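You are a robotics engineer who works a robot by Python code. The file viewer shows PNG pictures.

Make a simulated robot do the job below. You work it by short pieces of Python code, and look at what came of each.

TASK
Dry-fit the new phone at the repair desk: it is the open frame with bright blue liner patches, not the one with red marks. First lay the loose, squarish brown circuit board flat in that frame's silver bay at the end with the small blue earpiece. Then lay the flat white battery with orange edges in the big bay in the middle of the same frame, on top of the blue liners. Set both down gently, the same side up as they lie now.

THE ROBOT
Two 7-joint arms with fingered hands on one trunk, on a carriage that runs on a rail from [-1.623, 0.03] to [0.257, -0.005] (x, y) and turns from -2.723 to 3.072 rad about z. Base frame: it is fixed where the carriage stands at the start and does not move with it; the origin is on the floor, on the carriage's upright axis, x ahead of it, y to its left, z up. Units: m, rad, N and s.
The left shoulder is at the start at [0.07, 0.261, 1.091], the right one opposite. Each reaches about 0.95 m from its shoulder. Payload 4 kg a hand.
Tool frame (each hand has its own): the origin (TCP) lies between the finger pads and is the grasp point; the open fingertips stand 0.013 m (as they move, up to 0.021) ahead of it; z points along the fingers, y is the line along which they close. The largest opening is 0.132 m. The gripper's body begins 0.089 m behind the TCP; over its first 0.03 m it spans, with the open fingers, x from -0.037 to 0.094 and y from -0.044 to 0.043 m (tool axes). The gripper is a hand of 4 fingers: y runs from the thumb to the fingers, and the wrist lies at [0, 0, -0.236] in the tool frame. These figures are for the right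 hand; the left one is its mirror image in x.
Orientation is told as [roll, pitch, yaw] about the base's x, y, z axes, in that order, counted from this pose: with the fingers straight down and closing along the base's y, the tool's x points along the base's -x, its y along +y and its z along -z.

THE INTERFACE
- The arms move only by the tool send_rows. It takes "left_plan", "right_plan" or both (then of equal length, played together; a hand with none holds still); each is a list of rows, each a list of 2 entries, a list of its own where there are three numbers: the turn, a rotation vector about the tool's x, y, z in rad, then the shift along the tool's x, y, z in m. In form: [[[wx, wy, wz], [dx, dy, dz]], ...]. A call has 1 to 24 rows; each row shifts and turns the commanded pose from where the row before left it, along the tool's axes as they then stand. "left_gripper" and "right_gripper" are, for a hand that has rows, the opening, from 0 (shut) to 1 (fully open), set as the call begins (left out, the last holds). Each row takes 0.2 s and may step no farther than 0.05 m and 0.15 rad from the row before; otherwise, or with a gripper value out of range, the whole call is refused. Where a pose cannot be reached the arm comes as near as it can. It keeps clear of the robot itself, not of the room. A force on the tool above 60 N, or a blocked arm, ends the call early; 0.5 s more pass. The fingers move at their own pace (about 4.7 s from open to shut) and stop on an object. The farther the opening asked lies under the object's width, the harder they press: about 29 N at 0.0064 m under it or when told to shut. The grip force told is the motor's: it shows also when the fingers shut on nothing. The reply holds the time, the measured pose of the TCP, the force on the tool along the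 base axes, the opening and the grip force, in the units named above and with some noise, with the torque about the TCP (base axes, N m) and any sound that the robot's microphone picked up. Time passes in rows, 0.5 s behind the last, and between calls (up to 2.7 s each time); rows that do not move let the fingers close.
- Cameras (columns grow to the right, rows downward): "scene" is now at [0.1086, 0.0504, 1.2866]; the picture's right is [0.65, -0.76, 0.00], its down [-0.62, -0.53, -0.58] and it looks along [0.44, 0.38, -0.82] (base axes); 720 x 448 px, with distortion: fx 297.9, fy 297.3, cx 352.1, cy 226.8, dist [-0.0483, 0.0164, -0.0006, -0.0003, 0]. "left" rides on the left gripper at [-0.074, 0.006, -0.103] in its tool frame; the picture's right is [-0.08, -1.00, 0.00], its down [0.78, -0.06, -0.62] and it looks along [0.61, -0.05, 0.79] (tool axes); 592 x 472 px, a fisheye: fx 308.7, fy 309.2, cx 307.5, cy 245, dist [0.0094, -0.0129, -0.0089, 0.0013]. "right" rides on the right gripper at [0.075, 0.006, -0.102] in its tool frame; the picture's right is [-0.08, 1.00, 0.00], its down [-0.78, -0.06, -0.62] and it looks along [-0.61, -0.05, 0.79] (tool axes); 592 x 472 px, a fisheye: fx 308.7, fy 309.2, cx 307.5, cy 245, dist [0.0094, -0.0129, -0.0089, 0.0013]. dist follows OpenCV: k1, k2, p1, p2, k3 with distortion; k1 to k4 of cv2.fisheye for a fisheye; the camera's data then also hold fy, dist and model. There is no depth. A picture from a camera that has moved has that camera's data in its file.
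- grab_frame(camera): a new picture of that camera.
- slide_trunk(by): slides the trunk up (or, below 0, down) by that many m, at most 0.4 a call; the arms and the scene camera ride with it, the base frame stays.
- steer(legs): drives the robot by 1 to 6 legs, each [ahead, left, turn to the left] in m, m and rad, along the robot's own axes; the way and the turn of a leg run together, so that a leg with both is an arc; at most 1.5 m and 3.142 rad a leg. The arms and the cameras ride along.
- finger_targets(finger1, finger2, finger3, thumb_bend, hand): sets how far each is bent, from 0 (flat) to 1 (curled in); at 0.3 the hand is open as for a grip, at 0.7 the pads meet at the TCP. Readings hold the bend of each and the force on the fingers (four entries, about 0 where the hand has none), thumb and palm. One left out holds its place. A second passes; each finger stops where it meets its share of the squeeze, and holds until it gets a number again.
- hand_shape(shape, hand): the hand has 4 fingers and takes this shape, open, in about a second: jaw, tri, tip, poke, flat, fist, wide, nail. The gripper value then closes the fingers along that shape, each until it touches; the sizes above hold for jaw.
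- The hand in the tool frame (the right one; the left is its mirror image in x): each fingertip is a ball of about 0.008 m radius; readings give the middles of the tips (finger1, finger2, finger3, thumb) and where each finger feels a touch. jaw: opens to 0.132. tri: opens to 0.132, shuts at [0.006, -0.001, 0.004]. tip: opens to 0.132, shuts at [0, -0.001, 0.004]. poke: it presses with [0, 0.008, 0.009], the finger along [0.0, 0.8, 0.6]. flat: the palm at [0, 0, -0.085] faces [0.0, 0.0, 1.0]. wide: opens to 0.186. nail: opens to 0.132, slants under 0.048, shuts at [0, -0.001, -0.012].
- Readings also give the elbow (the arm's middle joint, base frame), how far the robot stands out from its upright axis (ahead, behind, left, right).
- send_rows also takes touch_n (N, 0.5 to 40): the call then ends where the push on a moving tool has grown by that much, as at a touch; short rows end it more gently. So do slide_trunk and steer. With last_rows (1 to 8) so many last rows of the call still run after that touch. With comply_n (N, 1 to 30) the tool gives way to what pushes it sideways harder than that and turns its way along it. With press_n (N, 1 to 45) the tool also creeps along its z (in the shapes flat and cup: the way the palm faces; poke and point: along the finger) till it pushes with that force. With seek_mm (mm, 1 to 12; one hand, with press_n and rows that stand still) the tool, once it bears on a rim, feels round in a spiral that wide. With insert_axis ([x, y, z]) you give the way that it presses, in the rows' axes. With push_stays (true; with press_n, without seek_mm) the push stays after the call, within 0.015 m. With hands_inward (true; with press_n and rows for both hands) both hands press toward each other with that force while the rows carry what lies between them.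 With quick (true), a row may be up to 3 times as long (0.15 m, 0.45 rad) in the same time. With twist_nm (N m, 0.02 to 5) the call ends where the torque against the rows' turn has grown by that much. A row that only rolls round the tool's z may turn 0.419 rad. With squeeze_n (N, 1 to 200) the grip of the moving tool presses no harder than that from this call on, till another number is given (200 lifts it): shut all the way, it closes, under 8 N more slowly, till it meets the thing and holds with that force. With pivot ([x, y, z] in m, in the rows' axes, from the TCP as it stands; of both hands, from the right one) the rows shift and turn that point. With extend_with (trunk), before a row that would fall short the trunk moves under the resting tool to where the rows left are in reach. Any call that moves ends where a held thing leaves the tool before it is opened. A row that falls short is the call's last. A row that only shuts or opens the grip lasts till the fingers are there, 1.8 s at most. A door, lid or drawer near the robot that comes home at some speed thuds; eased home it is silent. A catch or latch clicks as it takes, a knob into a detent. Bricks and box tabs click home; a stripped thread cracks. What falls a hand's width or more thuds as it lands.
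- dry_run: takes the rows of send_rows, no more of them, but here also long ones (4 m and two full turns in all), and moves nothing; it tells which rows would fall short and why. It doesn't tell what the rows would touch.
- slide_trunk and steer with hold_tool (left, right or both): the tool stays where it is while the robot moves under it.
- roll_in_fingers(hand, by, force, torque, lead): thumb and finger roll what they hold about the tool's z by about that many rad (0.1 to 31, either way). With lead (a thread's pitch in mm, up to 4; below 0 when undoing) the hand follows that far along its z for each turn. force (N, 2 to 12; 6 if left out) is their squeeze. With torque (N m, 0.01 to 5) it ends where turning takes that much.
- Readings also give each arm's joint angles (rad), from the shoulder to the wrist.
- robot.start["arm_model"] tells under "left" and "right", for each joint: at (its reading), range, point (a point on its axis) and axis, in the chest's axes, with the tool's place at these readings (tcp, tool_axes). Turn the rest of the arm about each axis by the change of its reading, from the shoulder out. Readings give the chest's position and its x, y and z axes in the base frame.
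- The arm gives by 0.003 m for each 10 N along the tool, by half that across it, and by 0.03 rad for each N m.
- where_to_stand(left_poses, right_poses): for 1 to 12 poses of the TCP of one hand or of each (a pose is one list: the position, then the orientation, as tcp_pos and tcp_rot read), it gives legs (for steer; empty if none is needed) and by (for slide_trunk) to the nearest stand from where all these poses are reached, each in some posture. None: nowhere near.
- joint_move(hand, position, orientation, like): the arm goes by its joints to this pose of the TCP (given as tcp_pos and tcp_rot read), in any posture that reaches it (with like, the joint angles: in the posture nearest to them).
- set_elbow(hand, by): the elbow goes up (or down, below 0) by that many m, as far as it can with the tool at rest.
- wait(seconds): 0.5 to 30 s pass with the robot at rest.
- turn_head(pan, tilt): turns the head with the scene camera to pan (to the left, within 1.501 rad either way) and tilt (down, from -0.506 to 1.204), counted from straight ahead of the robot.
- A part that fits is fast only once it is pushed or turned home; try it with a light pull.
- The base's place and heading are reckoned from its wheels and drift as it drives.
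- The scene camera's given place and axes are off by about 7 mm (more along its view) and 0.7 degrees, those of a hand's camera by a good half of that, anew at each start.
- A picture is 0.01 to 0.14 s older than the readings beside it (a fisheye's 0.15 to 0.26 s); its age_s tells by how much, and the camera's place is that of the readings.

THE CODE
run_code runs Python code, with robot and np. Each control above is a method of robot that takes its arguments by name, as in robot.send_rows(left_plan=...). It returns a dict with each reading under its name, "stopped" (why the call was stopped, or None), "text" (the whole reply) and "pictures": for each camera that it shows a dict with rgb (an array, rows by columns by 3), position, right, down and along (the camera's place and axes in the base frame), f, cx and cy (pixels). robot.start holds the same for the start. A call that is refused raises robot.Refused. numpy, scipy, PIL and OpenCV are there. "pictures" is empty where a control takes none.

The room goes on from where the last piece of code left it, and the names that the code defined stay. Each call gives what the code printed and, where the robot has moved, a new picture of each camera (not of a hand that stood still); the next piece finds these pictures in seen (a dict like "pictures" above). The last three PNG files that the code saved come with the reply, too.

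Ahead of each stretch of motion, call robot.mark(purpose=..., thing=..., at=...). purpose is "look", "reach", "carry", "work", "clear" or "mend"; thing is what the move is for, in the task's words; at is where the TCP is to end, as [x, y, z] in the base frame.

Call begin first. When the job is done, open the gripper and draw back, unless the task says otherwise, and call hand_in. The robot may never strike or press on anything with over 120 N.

Request:
begin()

```text
The code runs in /workdir/runs/start0.
t: 0.0
left_tcp_pos: [0.4939, 0.4765, 1.1869]
left_tcp_rot: [-0.001, 0.0, -0.001]
left_wrist_force: [-0.5, -0.3, 0.2]
left_ft_torque: [-0.01, 0.0, 0.01]
left_gripper_width: 0.1317
left_grip_force: 0.0
left_shape: jaw
left_bend: [0.3, 0.3, 0.3, 0.3]
left_finger forces: [0.0, 0.0, 0.0, 0.0, 0.0, 0.0]
left_fingertips: [[-0.0232, 0.0738, 0.0051], [0.0001, 0.0735, 0.0052], [0.0231, 0.0741, 0.0049], [0.0008, -0.0762, 0.0037]]
left_joint angles: [-0.244, 2.403, 0.232, 1.262, -0.771, 1.709, -1.613]
left_elbow: [0.1655, 0.507, 1.3549]
right_tcp_pos: [0.6603, 0.016, 1.0422]
right_tcp_rot: [0.0, 0.0, 0.0]
right_wrist_force: [0.4, 0.3, -0.1]
right_ft_torque: [-0.02, 0.02, -0.04]
right_gripper_width: 0.1318
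right_grip_force: 0.1
right_shape: jaw
right_bend: [0.3, 0.3, 0.3, 0.3]
right_finger forces: [0.1, 0.0, 0.0, 0.0, 0.0, 0.0]
right_fingertips: [[0.023, 0.0747, 0.0055], [0.0001, 0.0739, 0.005], [-0.0237, 0.0738, 0.0051], [0.0002, -0.0752, 0.0035]]
right_joint angles: [1.672, -0.07, -1.11, 1.031, 1.419, -2.011, -0.48]
right_elbow: [0.4374, -0.2067, 1.1421]
trunk travel left (down, up): [-0.569, 0.371]
robot x, y, heading: [-0.0033, -0.0006, 0.002]
stands out: [0.708, 1.835, 0.6, 0.324]
chest position: [-0.0003, 0.0003, 1.0902]
chest axes: [[1.0, 0.0, 0.0], [0.0, 1.0, 0.0], [0.0, 0.0, 1.0]]
head pan, tilt: [0.71, 0.953]
at 0 s; pictures: scene, right, left
```

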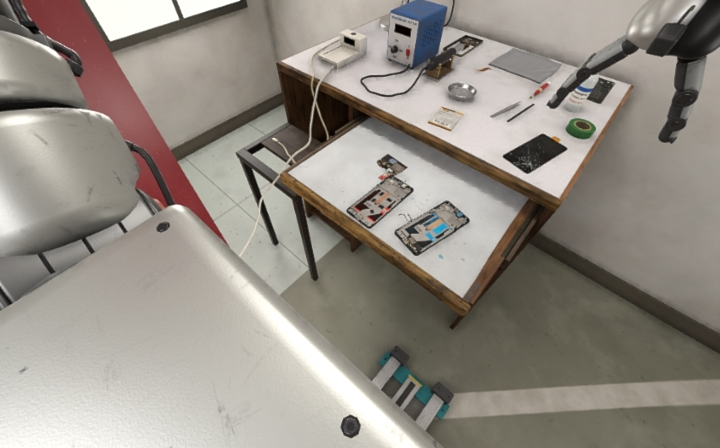

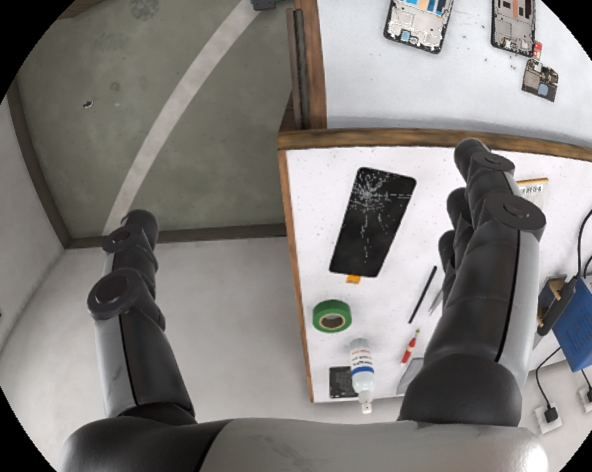

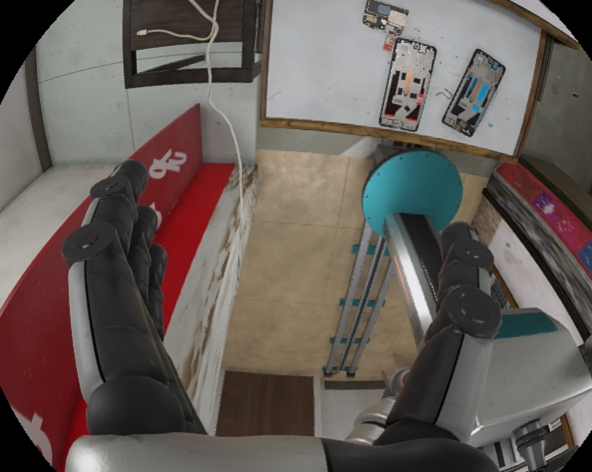

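```python
import cv2, numpy as np
from PIL import Image
S=robot.start
print(S.keys())
for k,p in S['pictures'].items():
    print(k,{a:(b if a!='rgb' else b.shape) for a,b in p.items()})
print(S['arm_model'])
def crop(p,box,s,name):
    im=Image.fromarray(p['rgb'] if isinstance(p,dict) else p).crop(box)
    im=im.resize((im.width*s,im.height*s),Image.BICUBIC); im.save(name)
P0=S['pictures']
crop(P0['scene'],(320,90,520,280),5,'a.png')
crop(P0['right'],(370,0,592,230),4,'b.png')
crop(P0['left'],(340,0,540,160),5,'c.png')
```

```text
dict_keys(['stopped', 'text', 't', 'left_tcp_pos', 'left_tcp_rot', 'left_wrist_force', 'left_ft_torque', 'left_gripper_width', 'left_grip_force', 'left_shape', 'left_bend', 'left_finger forces', 'left_fingertips', 'left_joint angles', 'left_elbow', 'right_tcp_pos', 'right_tcp_rot', 'right_wrist_force', 'right_ft_torque', 'right_gripper_width', 'right_grip_force', 'right_shape', 'right_bend', 'right_finger forces', 'right_fingertips', 'right_joint angles', 'right_elbow', 'trunk travel left (down, up)', 'robot x, y, heading', 'stands out', 'chest position', 'chest axes', 'head pan, tilt', 'pictures', 'arm_model'])
scene {'position': array([0.1086, 0.0504, 1.2866]), 'right': array([ 0.6515, -0.7587,  0.    ]), 'down': array([-0.6185, -0.5311, -0.5791]), 'along': array([ 0.4393,  0.3772, -0.8153]), 'f': 297.9, 'cx': 352.1, 'cy': 226.8, 'fy': 297.3, 'dist': array([-0.0483,  0.0164, -0.0006, -0.0003,  0.    ]), 'model': 'radial', 'age_s': 0.053, 'rgb': (448, 720, 3)}
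right {'position': array([0.5857, 0.0224, 1.1448]), 'right': array([7.560e-02, 9.971e-01, 8.000e-04]), 'down': array([ 0.7849, -0.06  ,  0.6166]), 'along': array([ 0.6149, -0.0459, -0.7873]), 'f': 308.7, 'cx': 307.5, 'cy': 245.0, 'fy': 309.2, 'dist': array([ 0.0094, -0.0129, -0.0089,  0.0013]), 'model': 'fisheye', 'age_s': 0.172, 'rgb': (472, 592, 3)}
left {'position': array([0.566 , 0.4816, 1.2894]), 'right': array([ 7.77e-02, -9.97e-01,  9.00e-04]), 'down': array([-0.7847, -0.0606,  0.6169]), 'along': array([-0.6151, -0.0487, -0.787 ]), 'f': 308.7, 'cx': 307.5, 'cy': 245.0, 'fy': 309.2, 'dist': array([ 0.0094, -0.0129, -0.0089,  0.0013]), 'model': 'fisheye', 'age_s': 0.207, 'rgb': (472, 592, 3)}
{'left': {'at': [-0.24504, 2.40367, 0.23283, 1.26187, -0.77213, 1.70815, -1.61303], 'range': [[-1.15192, 2.96706], [-0.40143, 2.56563], [-2.56563, 2.56563], [0.03491, 2.51327], [-2.86234, 2.86234], [-2.00713, 2.00713], [-3.00197, 3.00197]], 'point': [[0.07, 0.1879, 0.0], [0.07, 0.261, 0.0], [0.0901, 0.3362, 0.0802], [0.1676, 0.5063, 0.2648], [0.2683, 0.5325, 0.3015], [0.4934, 0.4772, 0.3322], [0.4934, 0.4772, 0.2772]], 'axis': [[0.0, -1.0, 0.0], [0.9701, 0.0, -0.2425], [-0.1794, -0.6728, -0.7178], [0.0651, 0.7199, -0.691], [-0.9897, -0.0419, -0.1369], [-0.0423, 0.9991, 0.0], [0.0, 0.0, 1.0]], 'slides': [False, False, False, False, False, False, False], 'tcp': [0.4934, 0.4772, 0.0959], 'tool_axes': [[-1.0, -0.0001, 0.0], [-0.0001, 1.0, 0.0], [0.0, 0.0, -1.0]]}, 'right': {'at': [1.67185, -0.06981, -1.1109, 1.03149, 1.41825, -2.0101, -0.48084], 'range': [[-1.15192, 2.96706], [-0.40143, 2.56563], [-2.56563, 2.56563], [0.03491, 2.51327], [-2.86234, 2.86234], [-2.00713, 2.00713], [-3.00197, 3.00197]], 'point': [[0.07, -0.1879, 0.0], [0.07, -0.261, 0.0], [0.1809, -0.2533, 0.0112], [0.4364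, -0.2071, 0.0511], [0.509, -0.1347, 0.0918], [0.6604, 0.0158, 0.1873], [0.6604, 0.0158, 0.1323]], 'axis': [[0.0, -1.0, 0.0], [0.1008, 0.0, -0.9949], [0.9925, 0.0697, 0.1006], [-0.0595, -0.4428, 0.8946], [0.4179, 0.8028, 0.4252], [0.8869, -0.4619, 0.0003], [0.0002, -0.0002, -1.0]], 'slides': [False, False, False, False, False, False, False], 'tcp': [0.6604, 0.0157, -0.049], 'tool_axes': [[-1.0, -0.0007, -0.0002], [-0.0007, 1.0, -0.0002], [0.0002, -0.0002, -1.0]]}}
at 0 s; pictures: a.png, b.png, c.png
```

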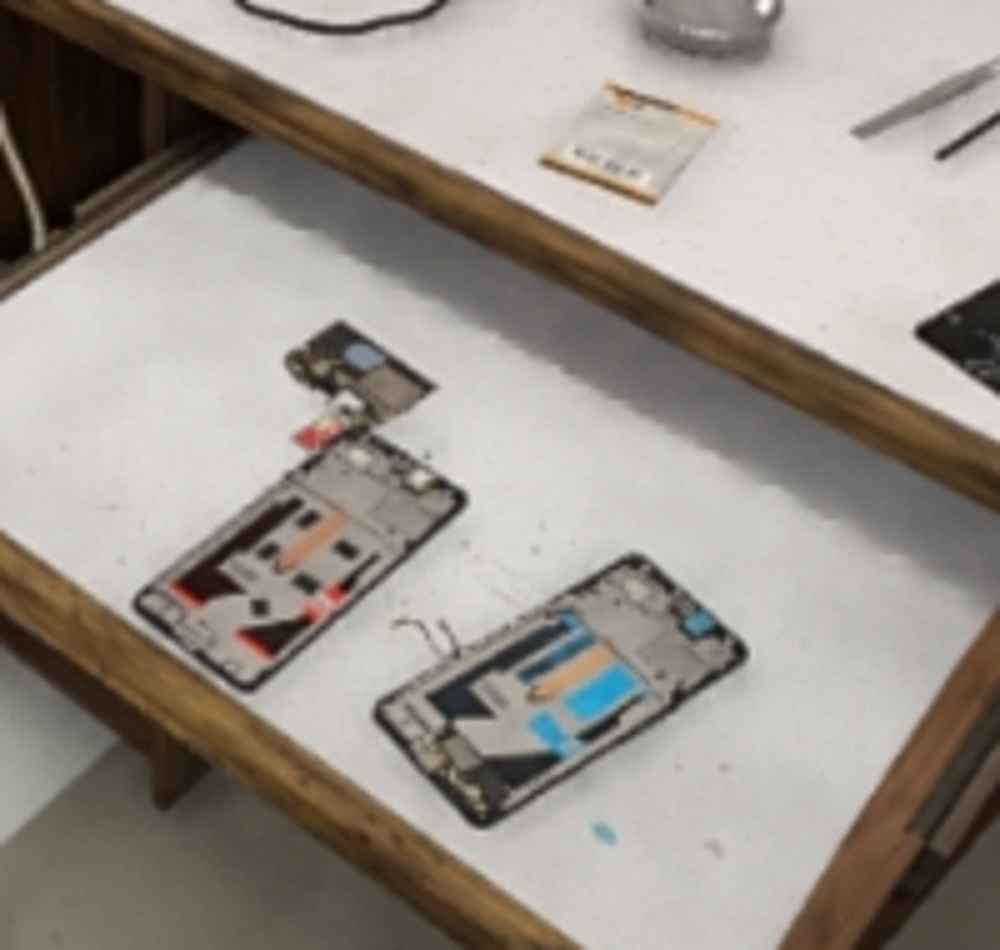

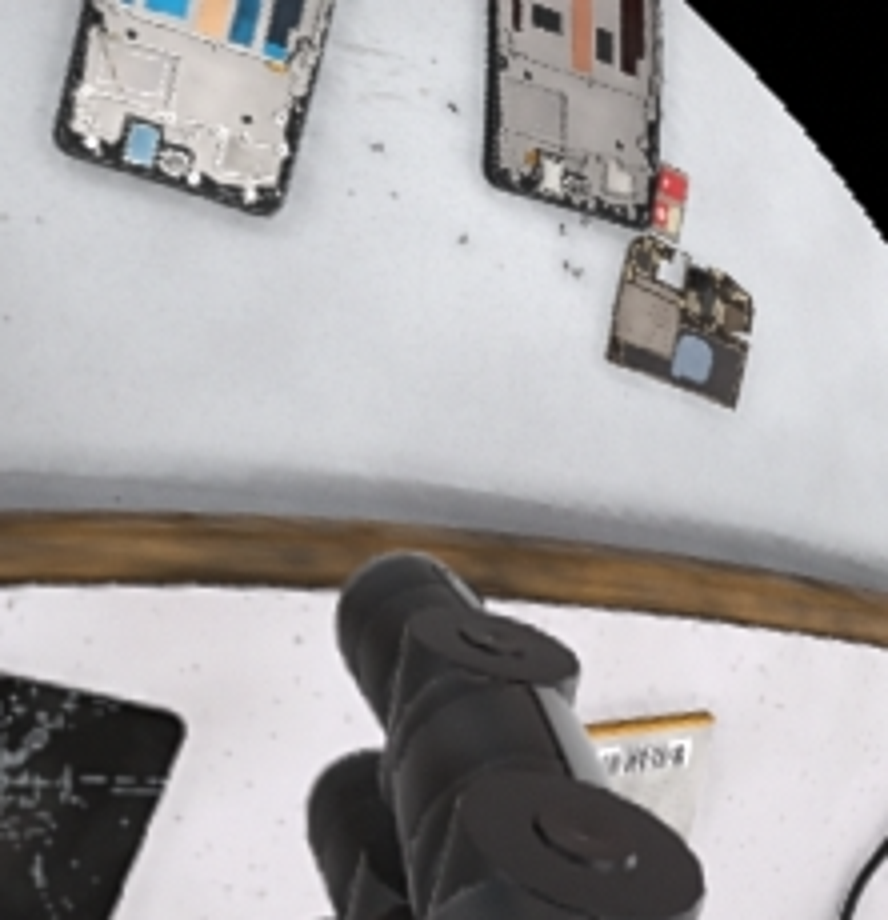

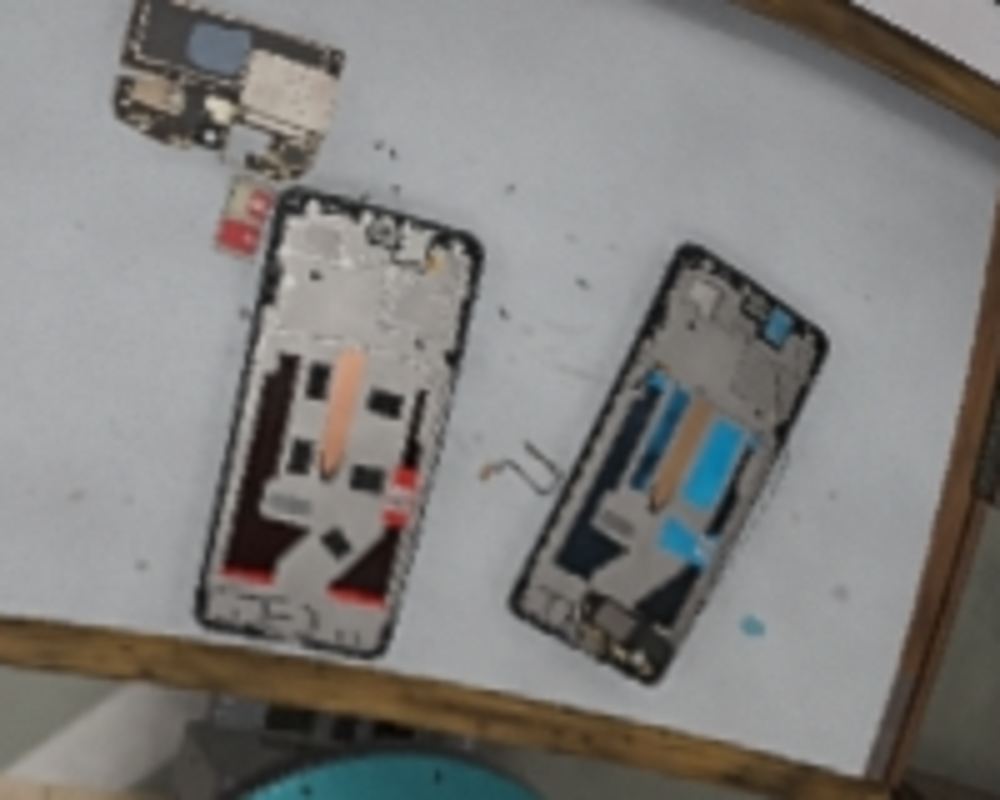

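```python
from scipy.spatial.transform import Rotation as Rot
from scipy.optimize import least_squares
np.set_printoptions(precision=4,suppress=True,linewidth=150)
def Kof(p): return np.array([[p['f'],0,p['cx']],[0,p['fy'],p['cy']],[0,0,1.]])
def Rc(p): return np.array([p['right'],p['down'],p['along']]).T
def ray(p,uv):
    uv=np.array(uv,float).reshape(-1,1,2)
    if p['model']=='fisheye': n=cv2.fisheye.undistortPoints(uv,Kof(p),np.array(p['dist']))
    else: n=cv2.undistortPoints(uv,Kof(p),np.array(p['dist']))
    n=n.reshape(-1,2); d=np.c_[n,np.ones(len(n))]@Rc(p).T
    return d/np.linalg.norm(d,axis=1,keepdims=True)
def proj(p,X):
    X=np.array(X,float).reshape(-1,3); c=(X-p['position'])@Rc(p)
    k=p['dist']
    if p['model']=='fisheye':
        r=np.hypot(c[:,0],c[:,1]); th=np.arctan2(r,c[:,2])
        td=th*(1+k[0]*th**2+k[1]*th**4+k[2]*th**6+k[3]*th**8)
        x=c[:,0]/np.maximum(r,1e-9)*td; y=c[:,1]/np.maximum(r,1e-9)*td
    else:
        a=c[:,0]/c[:,2]; b=c[:,1]/c[:,2]; r2=a*a+b*b; g=1+k[0]*r2+k[1]*r2**2+k[4]*r2**3
        x=a*g+2*k[2]*a*b+k[3]*(r2+2*a*a); y=b*g+k[2]*(r2+2*b*b)+2*k[3]*a*b
    return np.c_[p['f']*x+p['cx'],p['fy']*y+p['cy']]
def onz(p,uv,z):
    d=ray(p,uv); t=(z-p['position'][2])/d[:,2]; return p['position']+d*t[:,None]
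def tri(obs):
    A=np.zeros((3,3));b=np.zeros(3)
    for p,uv in obs:
        d=ray(p,uv)[0]; M=np.eye(3)-np.outer(d,d); A+=M;b+=M@p['position']
    X=np.linalg.solve(A,b)
    return X,[np.round(proj(p,X)[0]-np.array(uv),1) for p,uv in obs]
def ortho(p,x0,x1,y0,y1,z,res=0.0003,name=None,grid=0.02):
    # picture up = +x, picture left = +y
    xs=np.arange(x1,x0,-res); ys=np.arange(y1,y0,-res)
    XX,YY=np.meshgrid(xs,ys,indexing='ij')
    uv=proj(p,np.c_[XX.ravel(),YY.ravel(),np.full(XX.size,z)]).reshape(len(xs),len(ys),2).astype(np.float32)
    im=cv2.remap(np.ascontiguousarray(p['rgb']),uv[...,0],uv[...,1],cv2.INTER_CUBIC)
    if grid:
        for x in np.arange(np.ceil(x0/grid)*grid,x1,grid):
            r=int(round((x1-x)/res)); cv2.putText(im,'%.3f'%x,(0,r),0,0.4,(255,0,255),1)
            for y in np.arange(np.ceil(y0/grid)*grid,y1,grid):
                c=int(round((y1-y)/res)); cv2.drawMarker(im,(c,r),(0,200,0),cv2.MARKER_CROSS,5,1)
        for y in np.arange(np.ceil(y0/grid)*grid,y1,grid):
            c=int(round((y1-y)/res)); cv2.putText(im,'%.3f'%y,(c-15,12),0,0.4,(255,0,255),1)
    if name: Image.fromarray(im).save(name)
    return im
def avg(cam,n=6):
    L=[robot.grab_frame(camera=cam) for i in range(n)]
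    ps=[l['pictures'][cam] for l in L]
    p=dict(ps[-1]); p['rgb']=np.mean([q['rgb'].astype(float) for q in ps],0).round().astype(np.uint8)
    for k in ['position','right','down','along']: p[k]=np.mean([q[k] for q in ps],0)
    p['r']=L[-1]
    return p
A0={c:avg(c) for c in ['scene','left','right']}
print(A0['scene']['r']['text'])
s=lambda u,v:(A0['scene'],((u+.5)/5-.5+320,(v+.5)/5-.5+90))
r=lambda u,v:(A0['right'],((u+.5)/4-.5+370,(v+.5)/4-.5))
l=lambda u,v:(A0['left'],((u+.5)/5-.5+340,(v+.5)/5-.5))
print('ear',tri([s(699,624),r(143,143),l(778,326)]))
print('blob',tri([s(364,356),r(692,359),l(219,48)]))
print('red',tri([s(310,438),r(673,184),l(237,237)]))
print('batt corner',tri([s(541,161),r(714,716)]))
print('tape',tri([(A0['scene'],(581,125)),(A0['right'],(332,319))]))
print('desk corner',tri([(A0['scene'],(561,203)),(A0['right'],(279,143))]))
```

```text
taken
ear (array([0.5854, 0.1379, 0.752 ]), [array([-0.7, -1.5]), array([-3. ,  3.2]), array([-0.8,  2.7])])
blob (array([0.6314, 0.363 , 0.7515]), [array([-1.1, -1.9]), array([-3.2,  1.7]), array([0.1, 2.8])])
red (array([0.565 , 0.3479, 0.7498]), [array([-1.1, -1.6]), array([-2.8,  2.1]), array([0.3, 2.9])])
batt corner (array([0.7369, 0.336 , 0.8297]), [array([-0.5, -2.5]), array([-3.4, -2.9])])
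tape (array([0.9874, 0.0281, 0.8288]), [array([-1.4, -1.1]), array([-2.6, -0.5])])
desk corner (array([ 0.6981, -0.0217,  0.8129]), [array([-1.8, -0.8]), array([-3.4,  0.3])])
at 0 s; pictures: none, as the robot has not moved
```

```python
for c,n in zip(['scene','left','right'],'abc'):
    ortho(A0[c],0.38,0.72,0.04,0.44,0.75,0.0004,n+'.png',grid=0.05)
```

```text
at 0 s; pictures: a.png, b.png, c.png
```

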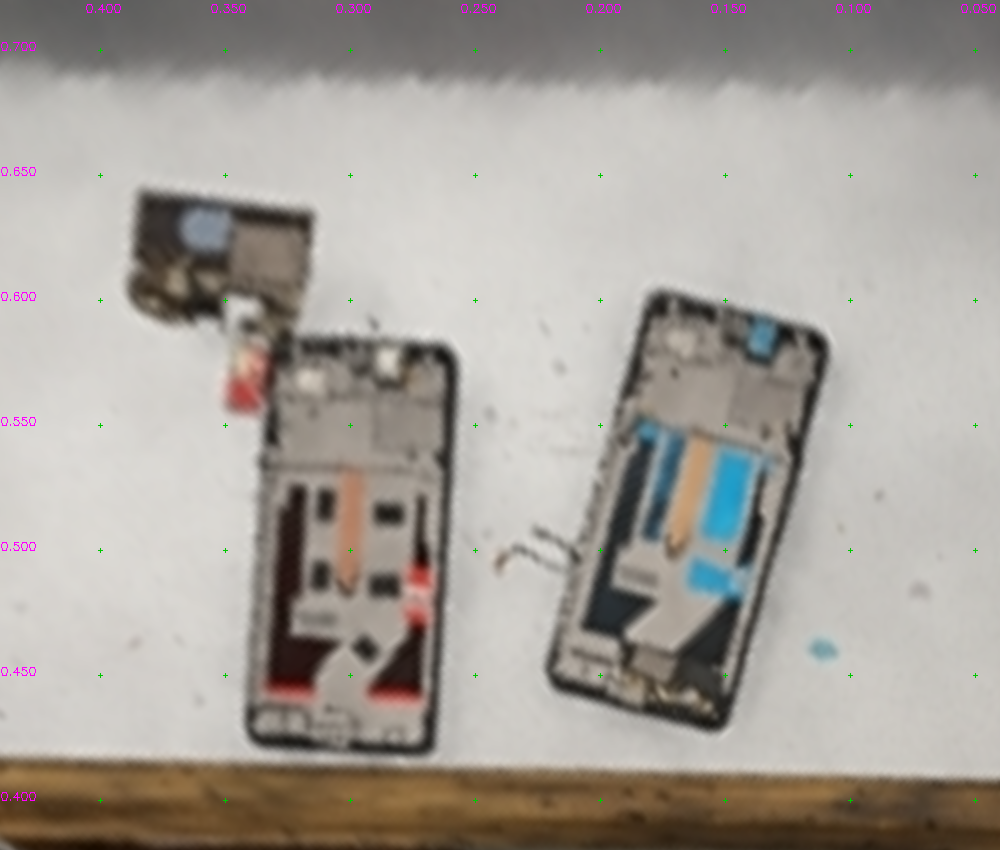

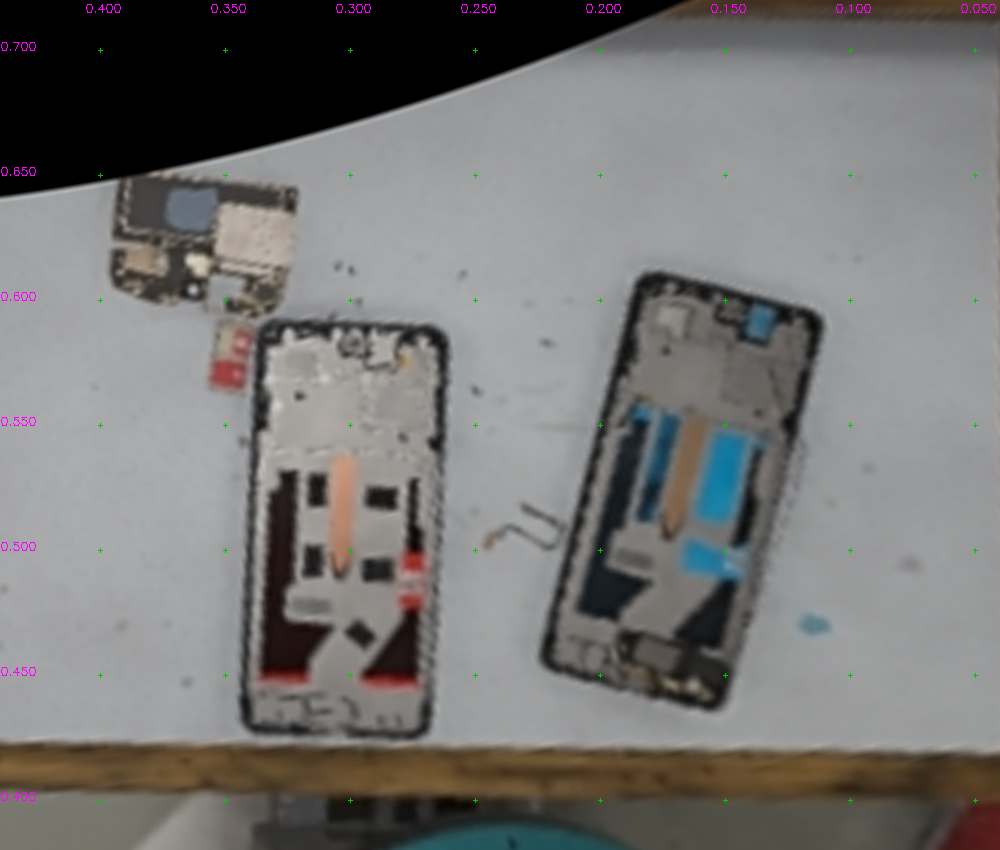

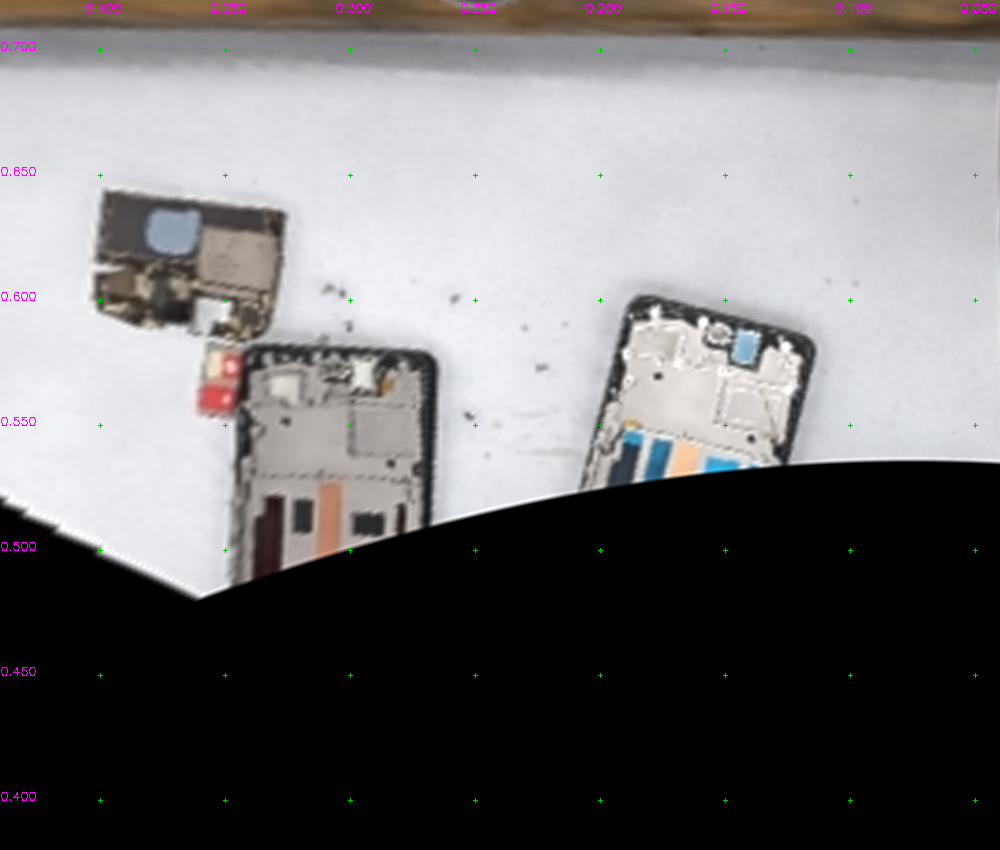

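```python
ortho(A0['scene'],0.64,0.98,0.12,0.52,0.82,0.0004,'a.png',grid=0.05)
ortho(A0['right'],0.64,0.98,0.12,0.52,0.82,0.0004,'b.png',grid=0.05)
AM=S['arm_model']
R0=np.array([[-1,0,0],[0,1,0],[0,0,-1.]])
def Rt(rpy): return Rot.from_euler('xyz',rpy).as_matrix()@R0
def rpy_of(R): return Rot.from_matrix(R@R0.T).as_euler('xyz')
def fk(h,q,chest=np.array([0,0,1.0902]),Rch=np.eye(3)):
    m=AM[h]; R=np.eye(3); t=np.zeros(3); pts=[]
    for i in range(7):
        p=np.array(m['point'][i]); a=np.array(m['axis'][i]); a=a/np.linalg.norm(a)
        pts.append(R@p+t)
        Ri=Rot.from_rotvec(a*(q[i]-m['at'][i])).as_matrix()
        t=t+R@(p-Ri@p); R=R@Ri
    return chest+Rch@(R@np.array(m['tcp'])+t), Rch@R@np.array(m['tool_axes']).T, chest+np.array(pts)@Rch.T
def ik(h,pos,R,q0,chest=np.array([0,0,1.0902]),Rch=np.eye(3)):
    rg=np.array(AM[h]['range']); q0=np.clip(q0,rg[:,0]+1e-3,rg[:,1]-1e-3)
    def f(q):
        p,Rq,_=fk(h,q,chest,Rch)
        return np.r_[(p-pos)*10,Rot.from_matrix(Rq@R.T).as_rotvec()*2,0.01*(q-q0)]
    s=least_squares(f,q0,bounds=(rg[:,0],rg[:,1]))
    return s.x,np.linalg.norm(s.fun[:3])/10,np.linalg.norm(s.fun[3:6])/2
q=np.array(AM['left']['at'])
for pos,yaw in [([0.55,0.42,1.0],40),([0.62,0.355,0.85],83),([0.62,0.355,0.75],83),([0.6,0.25,0.82],170),([0.57,0.15,0.76],257),([0.65,0.2,0.9],200),([0.77,0.31,0.83],180)]:
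    q,e,er=ik('left',np.array(pos),Rt([0,0,np.radians(yaw)]),q); print(pos,yaw,q,round(e,4),round(er,4),fk('left',q)[2][3])
print(robot.where_to_stand(left_poses=[[0.62,0.355,0.75,0,0,1.45],[0.57,0.15,0.76,0,0,-1.8],[0.78,0.31,0.82,0,0,3.1],[0.78,0.31,0.88,0,0,3.1],[0.5,0.17,0.76,0,0,2.9]])['text'])
print(robot.where_to_stand(right_poses=[[0.62,0.355,0.75,0,0,1.45],[0.57,0.15,0.76,0,0,-1.8],[0.78,0.31,0.82,0,0,0],[0.78,0.31,0.88,0,0,0],[0.5,0.17,0.76,0,0,-0.2]])['text'])
```

```text
[0.55, 0.42, 1.0] 40 [-0.494   2.4822  0.1193  1.5214 -0.6916  1.19   -0.804 ] 0.0 0.0 [0.2381 0.4863 1.3368]
[0.62, 0.355, 0.85] 83 [-0.9542  2.5656  0.3416  1.3705 -0.7539  0.9845  0.0796] 0.0 0.0 [0.3467 0.4551 1.2502]
[0.62, 0.355, 0.75] 83 [-1.1519  2.5656  0.3658  1.3324 -0.8019  0.8266  0.098 ] 0.0018 0.0084 [0.3729 0.4545 1.1931]
[0.6, 0.25, 0.82] 170 [-1.1454  2.5656  0.7316  1.4484 -1.0866  1.0685  1.9888] 0.0 0.0001 [0.3746 0.4464 1.2027]
[0.57, 0.15, 0.76] 257 [-1.1519  2.5656  0.4705  1.637  -0.5699  0.5699  3.002 ] 0.0359 0.3974 [0.3739 0.452  1.195 ]
[0.65, 0.2, 0.9] 200 [-1.1519  2.5656  0.9734  1.3477 -1.1259  1.2233  2.5268] 0.0175 0.0987 [0.3755 0.4422 1.207 ]
[0.77, 0.31, 0.83] 180 [-1.1519  2.5656  0.5881  1.122  -0.8188  0.8827  1.7471] 0.0522 0.2517 [0.3747 0.4494 1.1974]
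legs: [[0.1499, -0.0027, 0.0]]
by: 0.0
legs: [[0.0928, -0.0017, 0.0], [0.0, 0.0, 1.047]]
by: 0.0
at 0 s; pictures: scene, a.png, b.png
```

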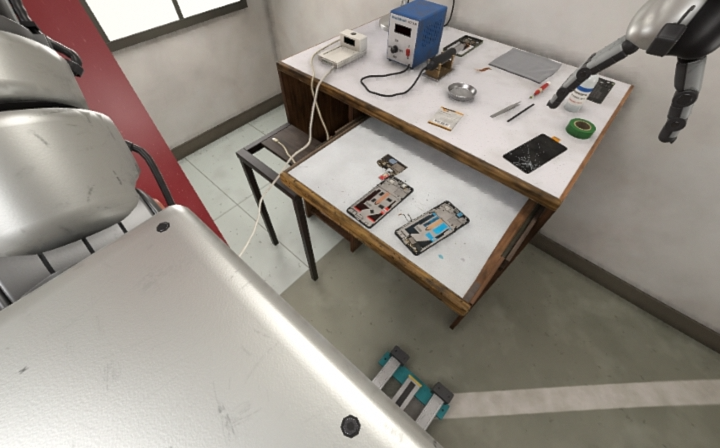

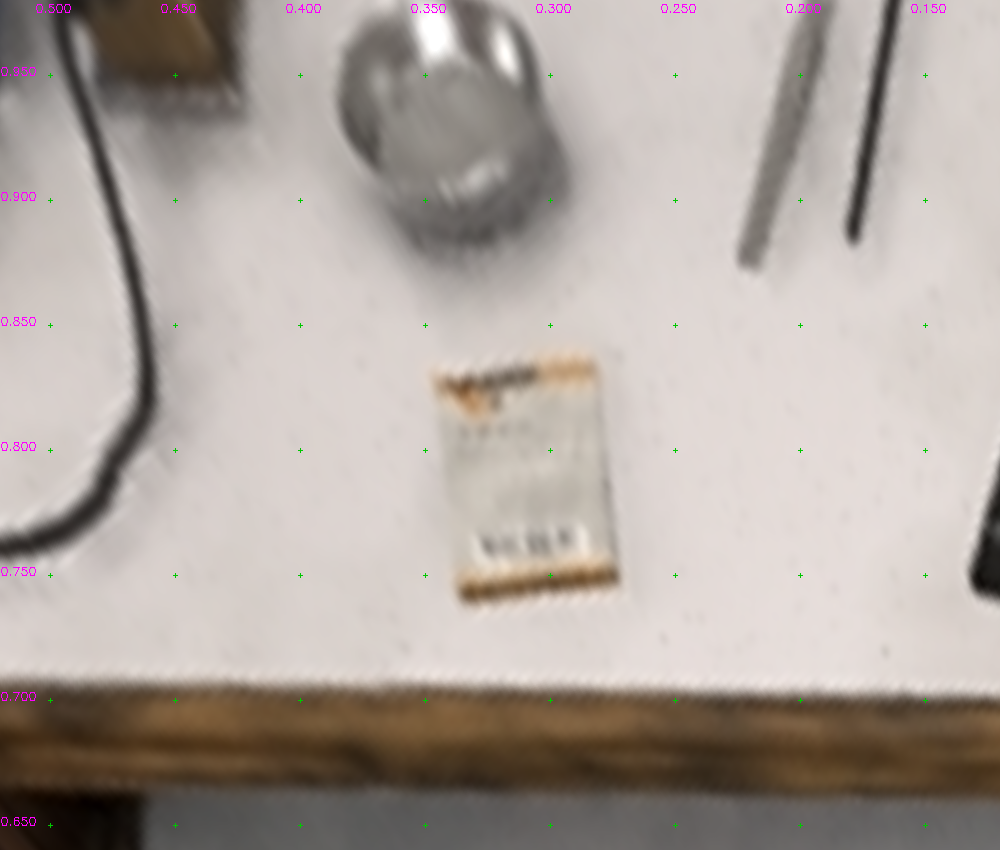

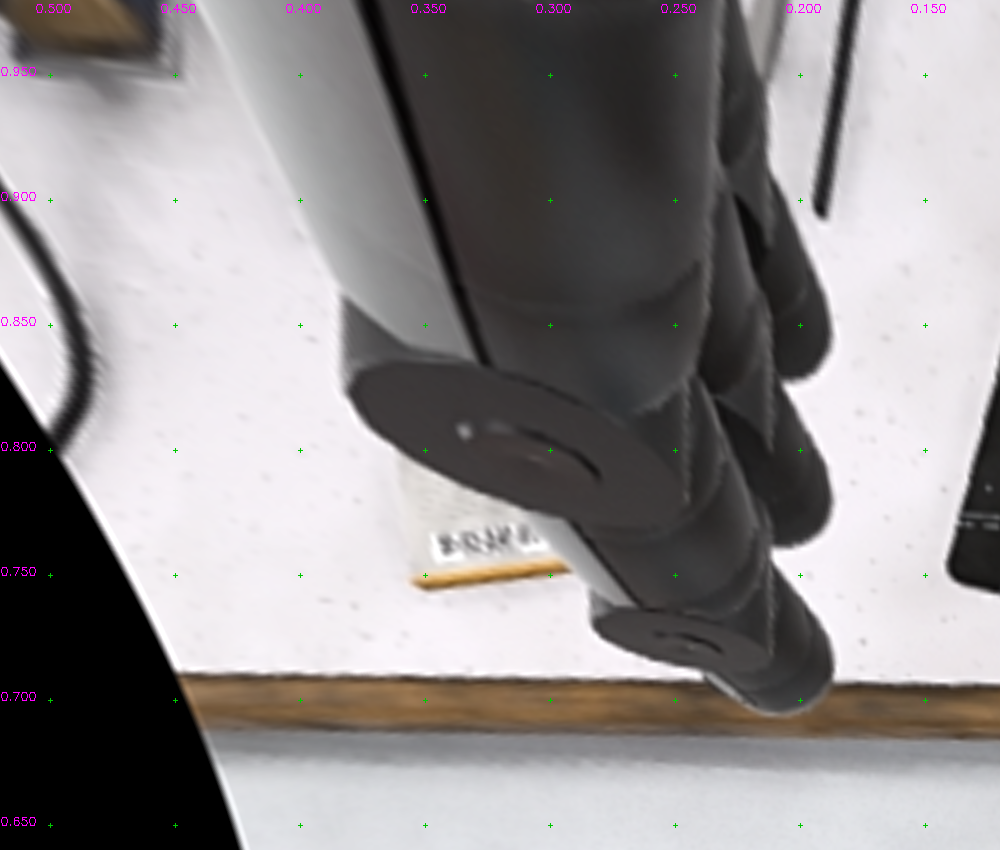

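```python
def ik_e(h,pos,R,q0,ez,chest):
    rg=np.array(AM[h]['range']); q0=np.clip(q0,rg[:,0]+1e-3,rg[:,1]-1e-3)
    lo=rg[:,0].copy();hi=rg[:,1].copy(); lo[6]=-9;hi[6]=9
    def f(q):
        p,Rq,pts=fk(h,q,chest)
        return np.r_[(p-pos)*10,Rot.from_matrix(Rq@R.T).as_rotvec()*2,0.001*(q-q0),0.3*(pts[3][2]-chest[2]-ez)]
    s=least_squares(f,q0,bounds=(lo,hi))
    return s.x,np.linalg.norm(s.fun[:3])/10,np.linalg.norm(s.fun[3:6])/2
ch=np.array([0.15,-0.003,1.09])
for ez in [0.2,0.1,0.0,-0.1]:
    print('ez',ez); q=np.array(AM['left']['at'])
    for pos,yaw in [([0.63,0.42,1.0],40),([0.62,0.355,0.85],83),([0.62,0.355,0.75],83),([0.6,0.25,0.80],170),([0.57,0.15,0.76],257),([0.65,0.2,0.9],200),([0.785,0.31,0.83],187),([0.5,0.17,0.76],167)]:
        q,e,er=ik_e('left',np.array(pos),Rt([0,0,np.radians(yaw)]),q,ez,ch); print(pos,yaw,q.round(2),round(e,4),round(er,4),fk('left',q,ch)[2][3].round(2))
```

```text
ez 0.2
[0.63, 0.42, 1.0] 40 [-0.37  2.2   0.29  1.73 -1.01  1.36 -0.57] 0.0 0.0 [0.33 0.55 1.29]
[0.62, 0.355, 0.85] 83 [-0.64  2.38  0.19  1.91 -1.05  0.86  0.37] 0.0 0.0 [0.41 0.51 1.29]
[0.62, 0.355, 0.75] 83 [-0.86  2.57  0.02  1.88 -0.92  0.49  0.29] 0.0 0.0 [0.48 0.46 1.27]
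[0.6, 0.25, 0.8] 170 [-0.87  2.57  0.39  2.   -1.18  0.73  2.28] 0.0 0.0001 [0.48 0.45 1.27]
[0.57, 0.15, 0.76] 257 [-1.15  2.57  0.77  2.04 -1.47  0.86  4.2 ] 0.0152 0.0683 [0.53 0.44 1.2 ]
[0.65, 0.2, 0.9] 200 [-0.85  2.57  0.68  1.83 -1.04  1.06  2.75] 0.0 0.0 [0.48 0.44 1.28]
[0.785, 0.31, 0.83] 187 [-1.1   2.57  0.57  1.3  -0.91  1.05  2.03] 0.0001 0.0004 [0.52 0.45 1.21]
[0.5, 0.17, 0.76] 167 [-1.15  2.57  0.77  2.24 -1.62  0.89  2.88] 0.0054 0.0248 [0.53 0.44 1.2 ]
ez 0.1
[0.63, 0.42, 1.0] 40 [-0.81  1.95  1.01  1.7  -1.29  1.69 -0.42] 0.0 0.0 [0.35 0.59 1.19]
[0.62, 0.355, 0.85] 83 [-0.93  2.08  0.72  1.89 -1.36  1.23  0.54] 0.0 0.0 [0.39 0.57 1.19]
[0.62, 0.355, 0.75] 83 [-1.03  2.23  0.48  1.84 -1.37  0.89  0.55] 0.0 0.0 [0.44 0.54 1.19]
[0.6, 0.25, 0.8] 170 [-1.11  2.32  0.81  1.98 -1.43  1.07  2.4 ] 0.0 0.0 [0.47 0.52 1.19]
[0.57, 0.15, 0.76] 257 [-1.15  2.57  0.77  2.04 -1.47  0.86  4.2 ] 0.0152 0.0683 [0.53 0.44 1.2 ]
[0.65, 0.2, 0.9] 200 [-1.15  2.4   1.13  1.8  -1.3   1.36  2.89] 0.0 0.0 [0.49 0.49 1.2 ]
[0.785, 0.31, 0.83] 187 [-1.15  2.52  0.69  1.29 -1.02  1.12  2.08] 0.0 0.0 [0.52 0.46 1.2 ]
[0.5, 0.17, 0.76] 167 [-1.15  2.57  0.77  2.24 -1.62  0.89  2.88] 0.0054 0.0248 [0.53 0.44 1.2 ]
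ez 0.0
[0.63, 0.42, 1.0] 40 [-1.15  1.92  1.45  1.7  -1.39  1.82 -0.39] 0.0 0.0001 [0.36 0.6  1.15]
[0.62, 0.355, 0.85] 83 [-1.15  2.    1.03  1.89 -1.46  1.37  0.56] 0.0 0.0001 [0.39 0.59 1.15]
[0.62, 0.355, 0.75] 83 [-1.15  2.13  0.7   1.84 -1.48  1.03  0.58] 0.0 0.0001 [0.42 0.56 1.15]
[0.6, 0.25, 0.8] 170 [-1.15  2.3   0.86  1.98 -1.46  1.11  2.41] 0.0 0.0002 [0.47 0.52 1.18]
[0.57, 0.15, 0.76] 257 [-1.15  2.57  0.77  2.04 -1.47  0.86  4.2 ] 0.0152 0.0684 [0.53 0.44 1.2 ]
[0.65, 0.2, 0.9] 200 [-1.15  2.4   1.13  1.8  -1.3   1.36  2.89] 0.0 0.0002 [0.49 0.49 1.2 ]
[0.785, 0.31, 0.83] 187 [-1.15  2.52  0.69  1.29 -1.02  1.12  2.08] 0.0 0.0001 [0.52 0.46 1.2 ]
[0.5, 0.17, 0.76] 167 [-1.15  2.57  0.77  2.24 -1.62  0.89  2.88] 0.0054 0.0248 [0.53 0.44 1.2 ]
ez -0.1
[0.63, 0.42, 1.0] 40 [-1.15  1.92  1.45  1.7  -1.39  1.82 -0.39] 0.0001 0.0003 [0.36 0.6  1.15]
[0.62, 0.355, 0.85] 83 [-1.15  2.    1.03  1.89 -1.46  1.37  0.56] 0.0001 0.0003 [0.39 0.59 1.15]
[0.62, 0.355, 0.75] 83 [-1.15  2.12  0.7   1.84 -1.48  1.03  0.58] 0.0001 0.0004 [0.42 0.56 1.15]
[0.6, 0.25, 0.8] 170 [-1.15  2.3   0.86  1.98 -1.46  1.11  2.41] 0.0001 0.0004 [0.47 0.52 1.18]
[0.57, 0.15, 0.76] 257 [-1.15  2.57  0.77  2.04 -1.47  0.86  4.2 ] 0.0152 0.0684 [0.53 0.44 1.2 ]
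[0.65, 0.2, 0.9] 200 [-1.15  2.4   1.13  1.8  -1.3   1.36  2.89] 0.0 0.0003 [0.49 0.49 1.2 ]
[0.785, 0.31, 0.83] 187 [-1.15  2.52  0.69  1.29 -1.02  1.12  2.08] 0.0 0.0003 [0.52 0.46 1.2 ]
[0.5, 0.17, 0.76] 167 [-1.15  2.57  0.77  2.24 -1.62  0.89  2.88] 0.0054 0.0248 [0.53 0.44 1.2 ]
at 0 s; pictures: none, as the robot has not moved
```

```python
print(onz(A0['left'],[(200,104),(203,163),(250,165),(215,370)],0))
for z in [0.6,0.8,1.0,1.1]: print(z,onz(A0['left'],[(0,283),(90,200)],z).ravel(), onz(A0['scene'],[(65,0),(230,248)],z).ravel())
def ik_c(h,pos,R,q0,chest,hd):
    Rch=Rot.from_euler('z',hd).as_matrix()
    rg=np.array(AM[h]['range']); mid=rg.mean(1); half=(rg[:,1]-rg[:,0])/2
    q0=np.clip(q0,rg[:,0]+1e-3,rg[:,1]-1e-3)
    def f(q):
        p,Rq,pts=fk(h,q,chest,Rch)
        return np.r_[(p-pos)*20,Rot.from_matrix(Rq@R.T).as_rotvec()*4,0.001*(q-q0),0.05*((q-mid)/half)**6]
    s=least_squares(f,q0,bounds=(rg[:,0],rg[:,1]))
    return s.x,np.linalg.norm(s.fun[:3])/20,np.linalg.norm(s.fun[3:6])/4,fk(h,s.x,chest,Rch)[2][3]
for cx,hd,cz in [(0.05,-0.45,1.09),(0.05,-0.45,1.0),(0.08,-0.3,1.0),(0.02,-0.6,1.09)]:
    print(cx,hd,cz); q=np.array(AM['left']['at'])
    for pos,yaw in [([0.63,0.3,1.0],40),([0.62,0.355,0.85],83),([0.62,0.355,0.75],83),([0.6,0.25,0.80],0),([0.57,0.15,0.76],-103),([0.65,0.2,0.9],-50),([0.785,0.31,0.83],7),([0.5,0.17,0.76],-13)]:
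        q,e,er,el=ik_c('left',np.array(pos),Rt([0,0,np.radians(yaw)]),q,np.array([cx,0,cz]),hd); print(pos,yaw,q.round(2),round(e,4),round(er,4),el.round(2))
```

```text
[[ 0.2819  0.9171  0.    ]
 [ 0.0008  0.9213  0.    ]
 [-0.0028  0.6977  0.    ]
 [-1.9054  1.1096  0.    ]]
0.6 [-0.3595  2.0713  0.6     0.1489  1.1095  0.6   ] [0.6398 3.0216 0.6    0.2093 0.5731 0.6   ]
0.8 [-0.091   1.6101  0.8     0.2699  0.9274  0.8   ] [0.4851 2.1561 0.8    0.18   0.4208 0.8   ]
1.0 [0.1775 1.1489 1.     0.3909 0.7452 1.    ] [0.3303 1.2906 1.     0.1506 0.2686 1.    ]
1.1 [0.3117 0.9183 1.1    0.4514 0.6541 1.1   ] [0.253  0.8579 1.1    0.136  0.1924 1.1   ]
0.05 -0.45 1.09
[0.63, 0.3, 1.0] 40 [ 0.18  2.1  -0.25  1.81 -1.07  1.41 -0.34] 0.0 0.0 [0.37 0.5  1.27]
[0.62, 0.355, 0.85] 83 [ 0.33  1.95 -0.7   1.86 -1.3   1.16  0.37] 0.0 0.0 [0.37 0.53 1.21]
[0.62, 0.355, 0.75] 83 [ 0.11  1.83 -0.67  1.81 -1.42  0.98  0.42] 0.0 0.0 [0.4  0.53 1.17]
[0.6, 0.25, 0.8] 0 [ 1.02  1.56 -1.17  1.99 -1.64  1.43 -0.68] 0.0 0.0 [0.42 0.52 1.08]
[0.57, 0.15, 0.76] -103 [ 1.37  1.3  -1.62  2.06 -1.73  1.38 -2.14] 0.0 0.0 [0.49 0.47 1.06]
[0.65, 0.2, 0.9] -50 [ 1.9   1.36 -1.83  1.83 -1.49  1.62 -1.53] 0.0 0.0 [0.48 0.48 1.12]
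[0.785, 0.31, 0.83] 7 [ 1.61  1.31 -1.7   1.25 -1.53  1.49 -1.06] 0.0 0.0 [0.49 0.47 1.09]
[0.5, 0.17, 0.76] -13 [ 1.28  1.41 -1.57  2.29 -1.8   1.39 -0.45] 0.0 0.0001 [0.46 0.49 1.06]
0.05 -0.45 1.0
[0.63, 0.3, 1.0] 40 [ 0.18  2.2  -0.14  1.68 -0.95  1.57 -0.41] 0.0 0.0 [0.35 0.48 1.22]
[0.62, 0.355, 0.85] 83 [ 0.39  2.05 -0.58  1.84 -1.17  1.33  0.32] 0.0 0.0 [0.34 0.52 1.15]
[0.62, 0.355, 0.75] 83 [ 0.32  1.93 -0.7   1.86 -1.32  1.15  0.38] 0.0 0.0 [0.37 0.53 1.12]
[0.6, 0.25, 0.8] 0 [ 1.39  1.57 -1.28  2.   -1.53  1.67 -0.68] 0.0 0.0001 [0.42 0.53 1.  ]
[0.57, 0.15, 0.76] -103 [ 1.71  1.33 -1.75  2.1  -1.56  1.52 -2.15] 0.0 0.0 [0.49 0.47 1.01]
[0.65, 0.2, 0.9] -50 [ 2.25  1.3  -2.    1.77 -1.36  1.76 -1.54] 0.0 0.0001 [0.48 0.47 1.07]
[0.785, 0.31, 0.83] 7 [ 1.94  1.29 -1.88  1.24 -1.49  1.65 -1.06] 0.0 0.0 [0.49 0.46 1.04]
[0.5, 0.17, 0.76] -13 [ 1.67  1.44 -1.69  2.33 -1.58  1.55 -0.46] 0.0 0.0001 [0.46 0.5  1.  ]
0.08 -0.3 1.0
[0.63, 0.3, 1.0] 40 [-0.1   2.2   0.2   1.69 -0.94  1.56 -0.36] 0.0 0.0 [0.36 0.5  1.22]
[0.62, 0.355, 0.85] 83 [-0.01  2.03 -0.15  1.86 -1.16  1.31  0.38] 0.0 0.0 [0.35 0.54 1.16]
[0.62, 0.355, 0.75] 83 [-0.21  1.92 -0.12  1.88 -1.33  1.15  0.45] 0.0 0.0 [0.38 0.55 1.11]
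[0.6, 0.25, 0.8] 0 [-0.46  2.05  0.28  2.01 -1.26  1.2  -0.71] 0.0 0.0 [0.42 0.51 1.15]
[0.57, 0.15, 0.76] -103 [-0.8   2.27  0.55  2.09 -1.3   1.03 -2.17] 0.0 0.0001 [0.5  0.43 1.16]
[0.65, 0.2, 0.9] -50 [-0.57  2.2   0.58  1.78 -1.08  1.39 -1.63] 0.0 0.0 [0.45 0.46 1.18]
[0.785, 0.31, 0.83] 7 [-0.78  2.25  0.37  1.28 -0.94  1.25 -1.15] 0.0 0.0001 [0.49 0.44 1.15]
[0.5, 0.17, 0.76] -13 [-0.7   2.2   0.49  2.31 -1.4   1.04 -0.44] 0.0 0.0001 [0.47 0.46 1.16]
0.02 -0.6 1.09
[0.63, 0.3, 1.0] 40 [ 0.51  2.14 -0.62  1.78 -1.1   1.45 -0.4 ] 0.0 0.0 [0.35 0.48 1.26]
[0.62, 0.355, 0.85] 83 [ 0.78  2.03 -1.14  1.81 -1.32  1.2   0.29] 0.0 0.0 [0.35 0.51 1.2 ]
[0.62, 0.355, 0.75] 83 [ 0.61  1.91 -1.24  1.77 -1.37  0.94  0.32] 0.0 0.0 [0.39 0.5  1.18]
[0.6, 0.25, 0.8] 0 [ 0.37  1.89 -0.8   1.98 -1.43  1.08 -0.78] 0.0 0.0 [0.42 0.48 1.19]
[0.57, 0.15, 0.76] -103 [-0.52  1.9   0.02  2.07 -1.55  0.98 -2.19] 0.0 0.0 [0.5  0.42 1.18]
[0.65, 0.2, 0.9] -50 [ 0.    1.98 -0.25  1.84 -1.22  1.25 -1.68] 0.0 0.0 [0.44 0.44 1.23]
[0.785, 0.31, 0.83] 7 [-0.48  1.92 -0.09  1.25 -1.04  1.15 -1.22] 0.0 0.0 [0.49 0.42 1.19]
[0.5, 0.17, 0.76] -13 [-0.21  1.87 -0.31  2.29 -1.69  0.99 -0.46] 0.0 0.0001 [0.47 0.44 1.18]
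at 0 s; pictures: none, as the robot has not moved
```

```python
robot.mark(purpose="reach",thing="circuit board",at=[0.624,0.474,1.187])
r_=robot.steer(legs=[[0.13,-0.0024,0.0]])
print(r_['text'])
A1={c:avg(c) for c in ['scene','left','right']}
ortho(A1['left'],0.38,0.72,0.04,0.44,0.75,0.0004,'a.png',grid=0.05)
ortho(A1['scene'],0.38,0.72,0.04,0.44,0.75,0.0004,'b.png',grid=0.05)
ortho(A1['right'],0.64,0.98,0.12,0.52,0.82,0.0004,'c.png',grid=0.05)
```

```text
t: 1.9
left_tcp_pos: [0.6221, 0.4738, 1.1879]
left_tcp_rot: [-0.001, 0.0, -0.001]
left_wrist_force: [-1.2, 0.8, 0.1]
left_ft_torque: [0.0, 0.01, -0.02]
left_gripper_width: 0.1317
left_grip_force: 0.0
left_shape: jaw
left_bend: [0.3, 0.3, 0.3, 0.3]
left_finger forces: [0.0, 0.0, 0.1, 0.0, 0.1, 0.1]
left_fingertips: [[-0.0232, 0.0738, 0.0051], [0.0001, 0.0735, 0.0052], [0.0231, 0.0741, 0.0049], [0.0008, -0.0762, 0.0037]]
left_joint angles: [-0.244, 2.403, 0.232, 1.262, -0.771, 1.709, -1.613]
left_elbow: [0.2944, 0.5073, 1.3553]
right_tcp_pos: [0.7893, 0.013, 1.0418]
right_tcp_rot: [0.0, 0.0, 0.0]
right_wrist_force: [-0.6, 0.1, -0.6]
right_ft_torque: [-0.01, -0.04, -0.02]
right_gripper_width: 0.1318
right_grip_force: 0.1
right_shape: jaw
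right_bend: [0.3, 0.3, 0.3, 0.3]
right_finger forces: [0.1, 0.0, 0.0, 0.0, 0.0, 0.0]
right_fingertips: [[0.023, 0.0747, 0.0055], [0.0001, 0.0739, 0.005], [-0.0237, 0.0738, 0.0051], [0.0002, -0.0752, 0.0035]]
right_joint angles: [1.672, -0.07, -1.11, 1.031, 1.419, -2.011, -0.482]
right_elbow: [0.5645, -0.2096, 1.1437]
trunk travel left (down, up): [-0.569, 0.371]
robot x, y, heading: [0.1283, -0.0014, 0.002]
stands out: [0.708, 1.964, 0.6, 0.324]
chest position: [0.1284, -0.0023, 1.0911]
chest axes: [[1.0, -0.0001, 0.0006], [0.0001, 1.0, -0.0001], [-0.0006, 0.0001, 1.0]]
head pan, tilt: [0.71, 0.953]
at 2 s; pictures: scene, right, left, a.png, b.png, c.png
```

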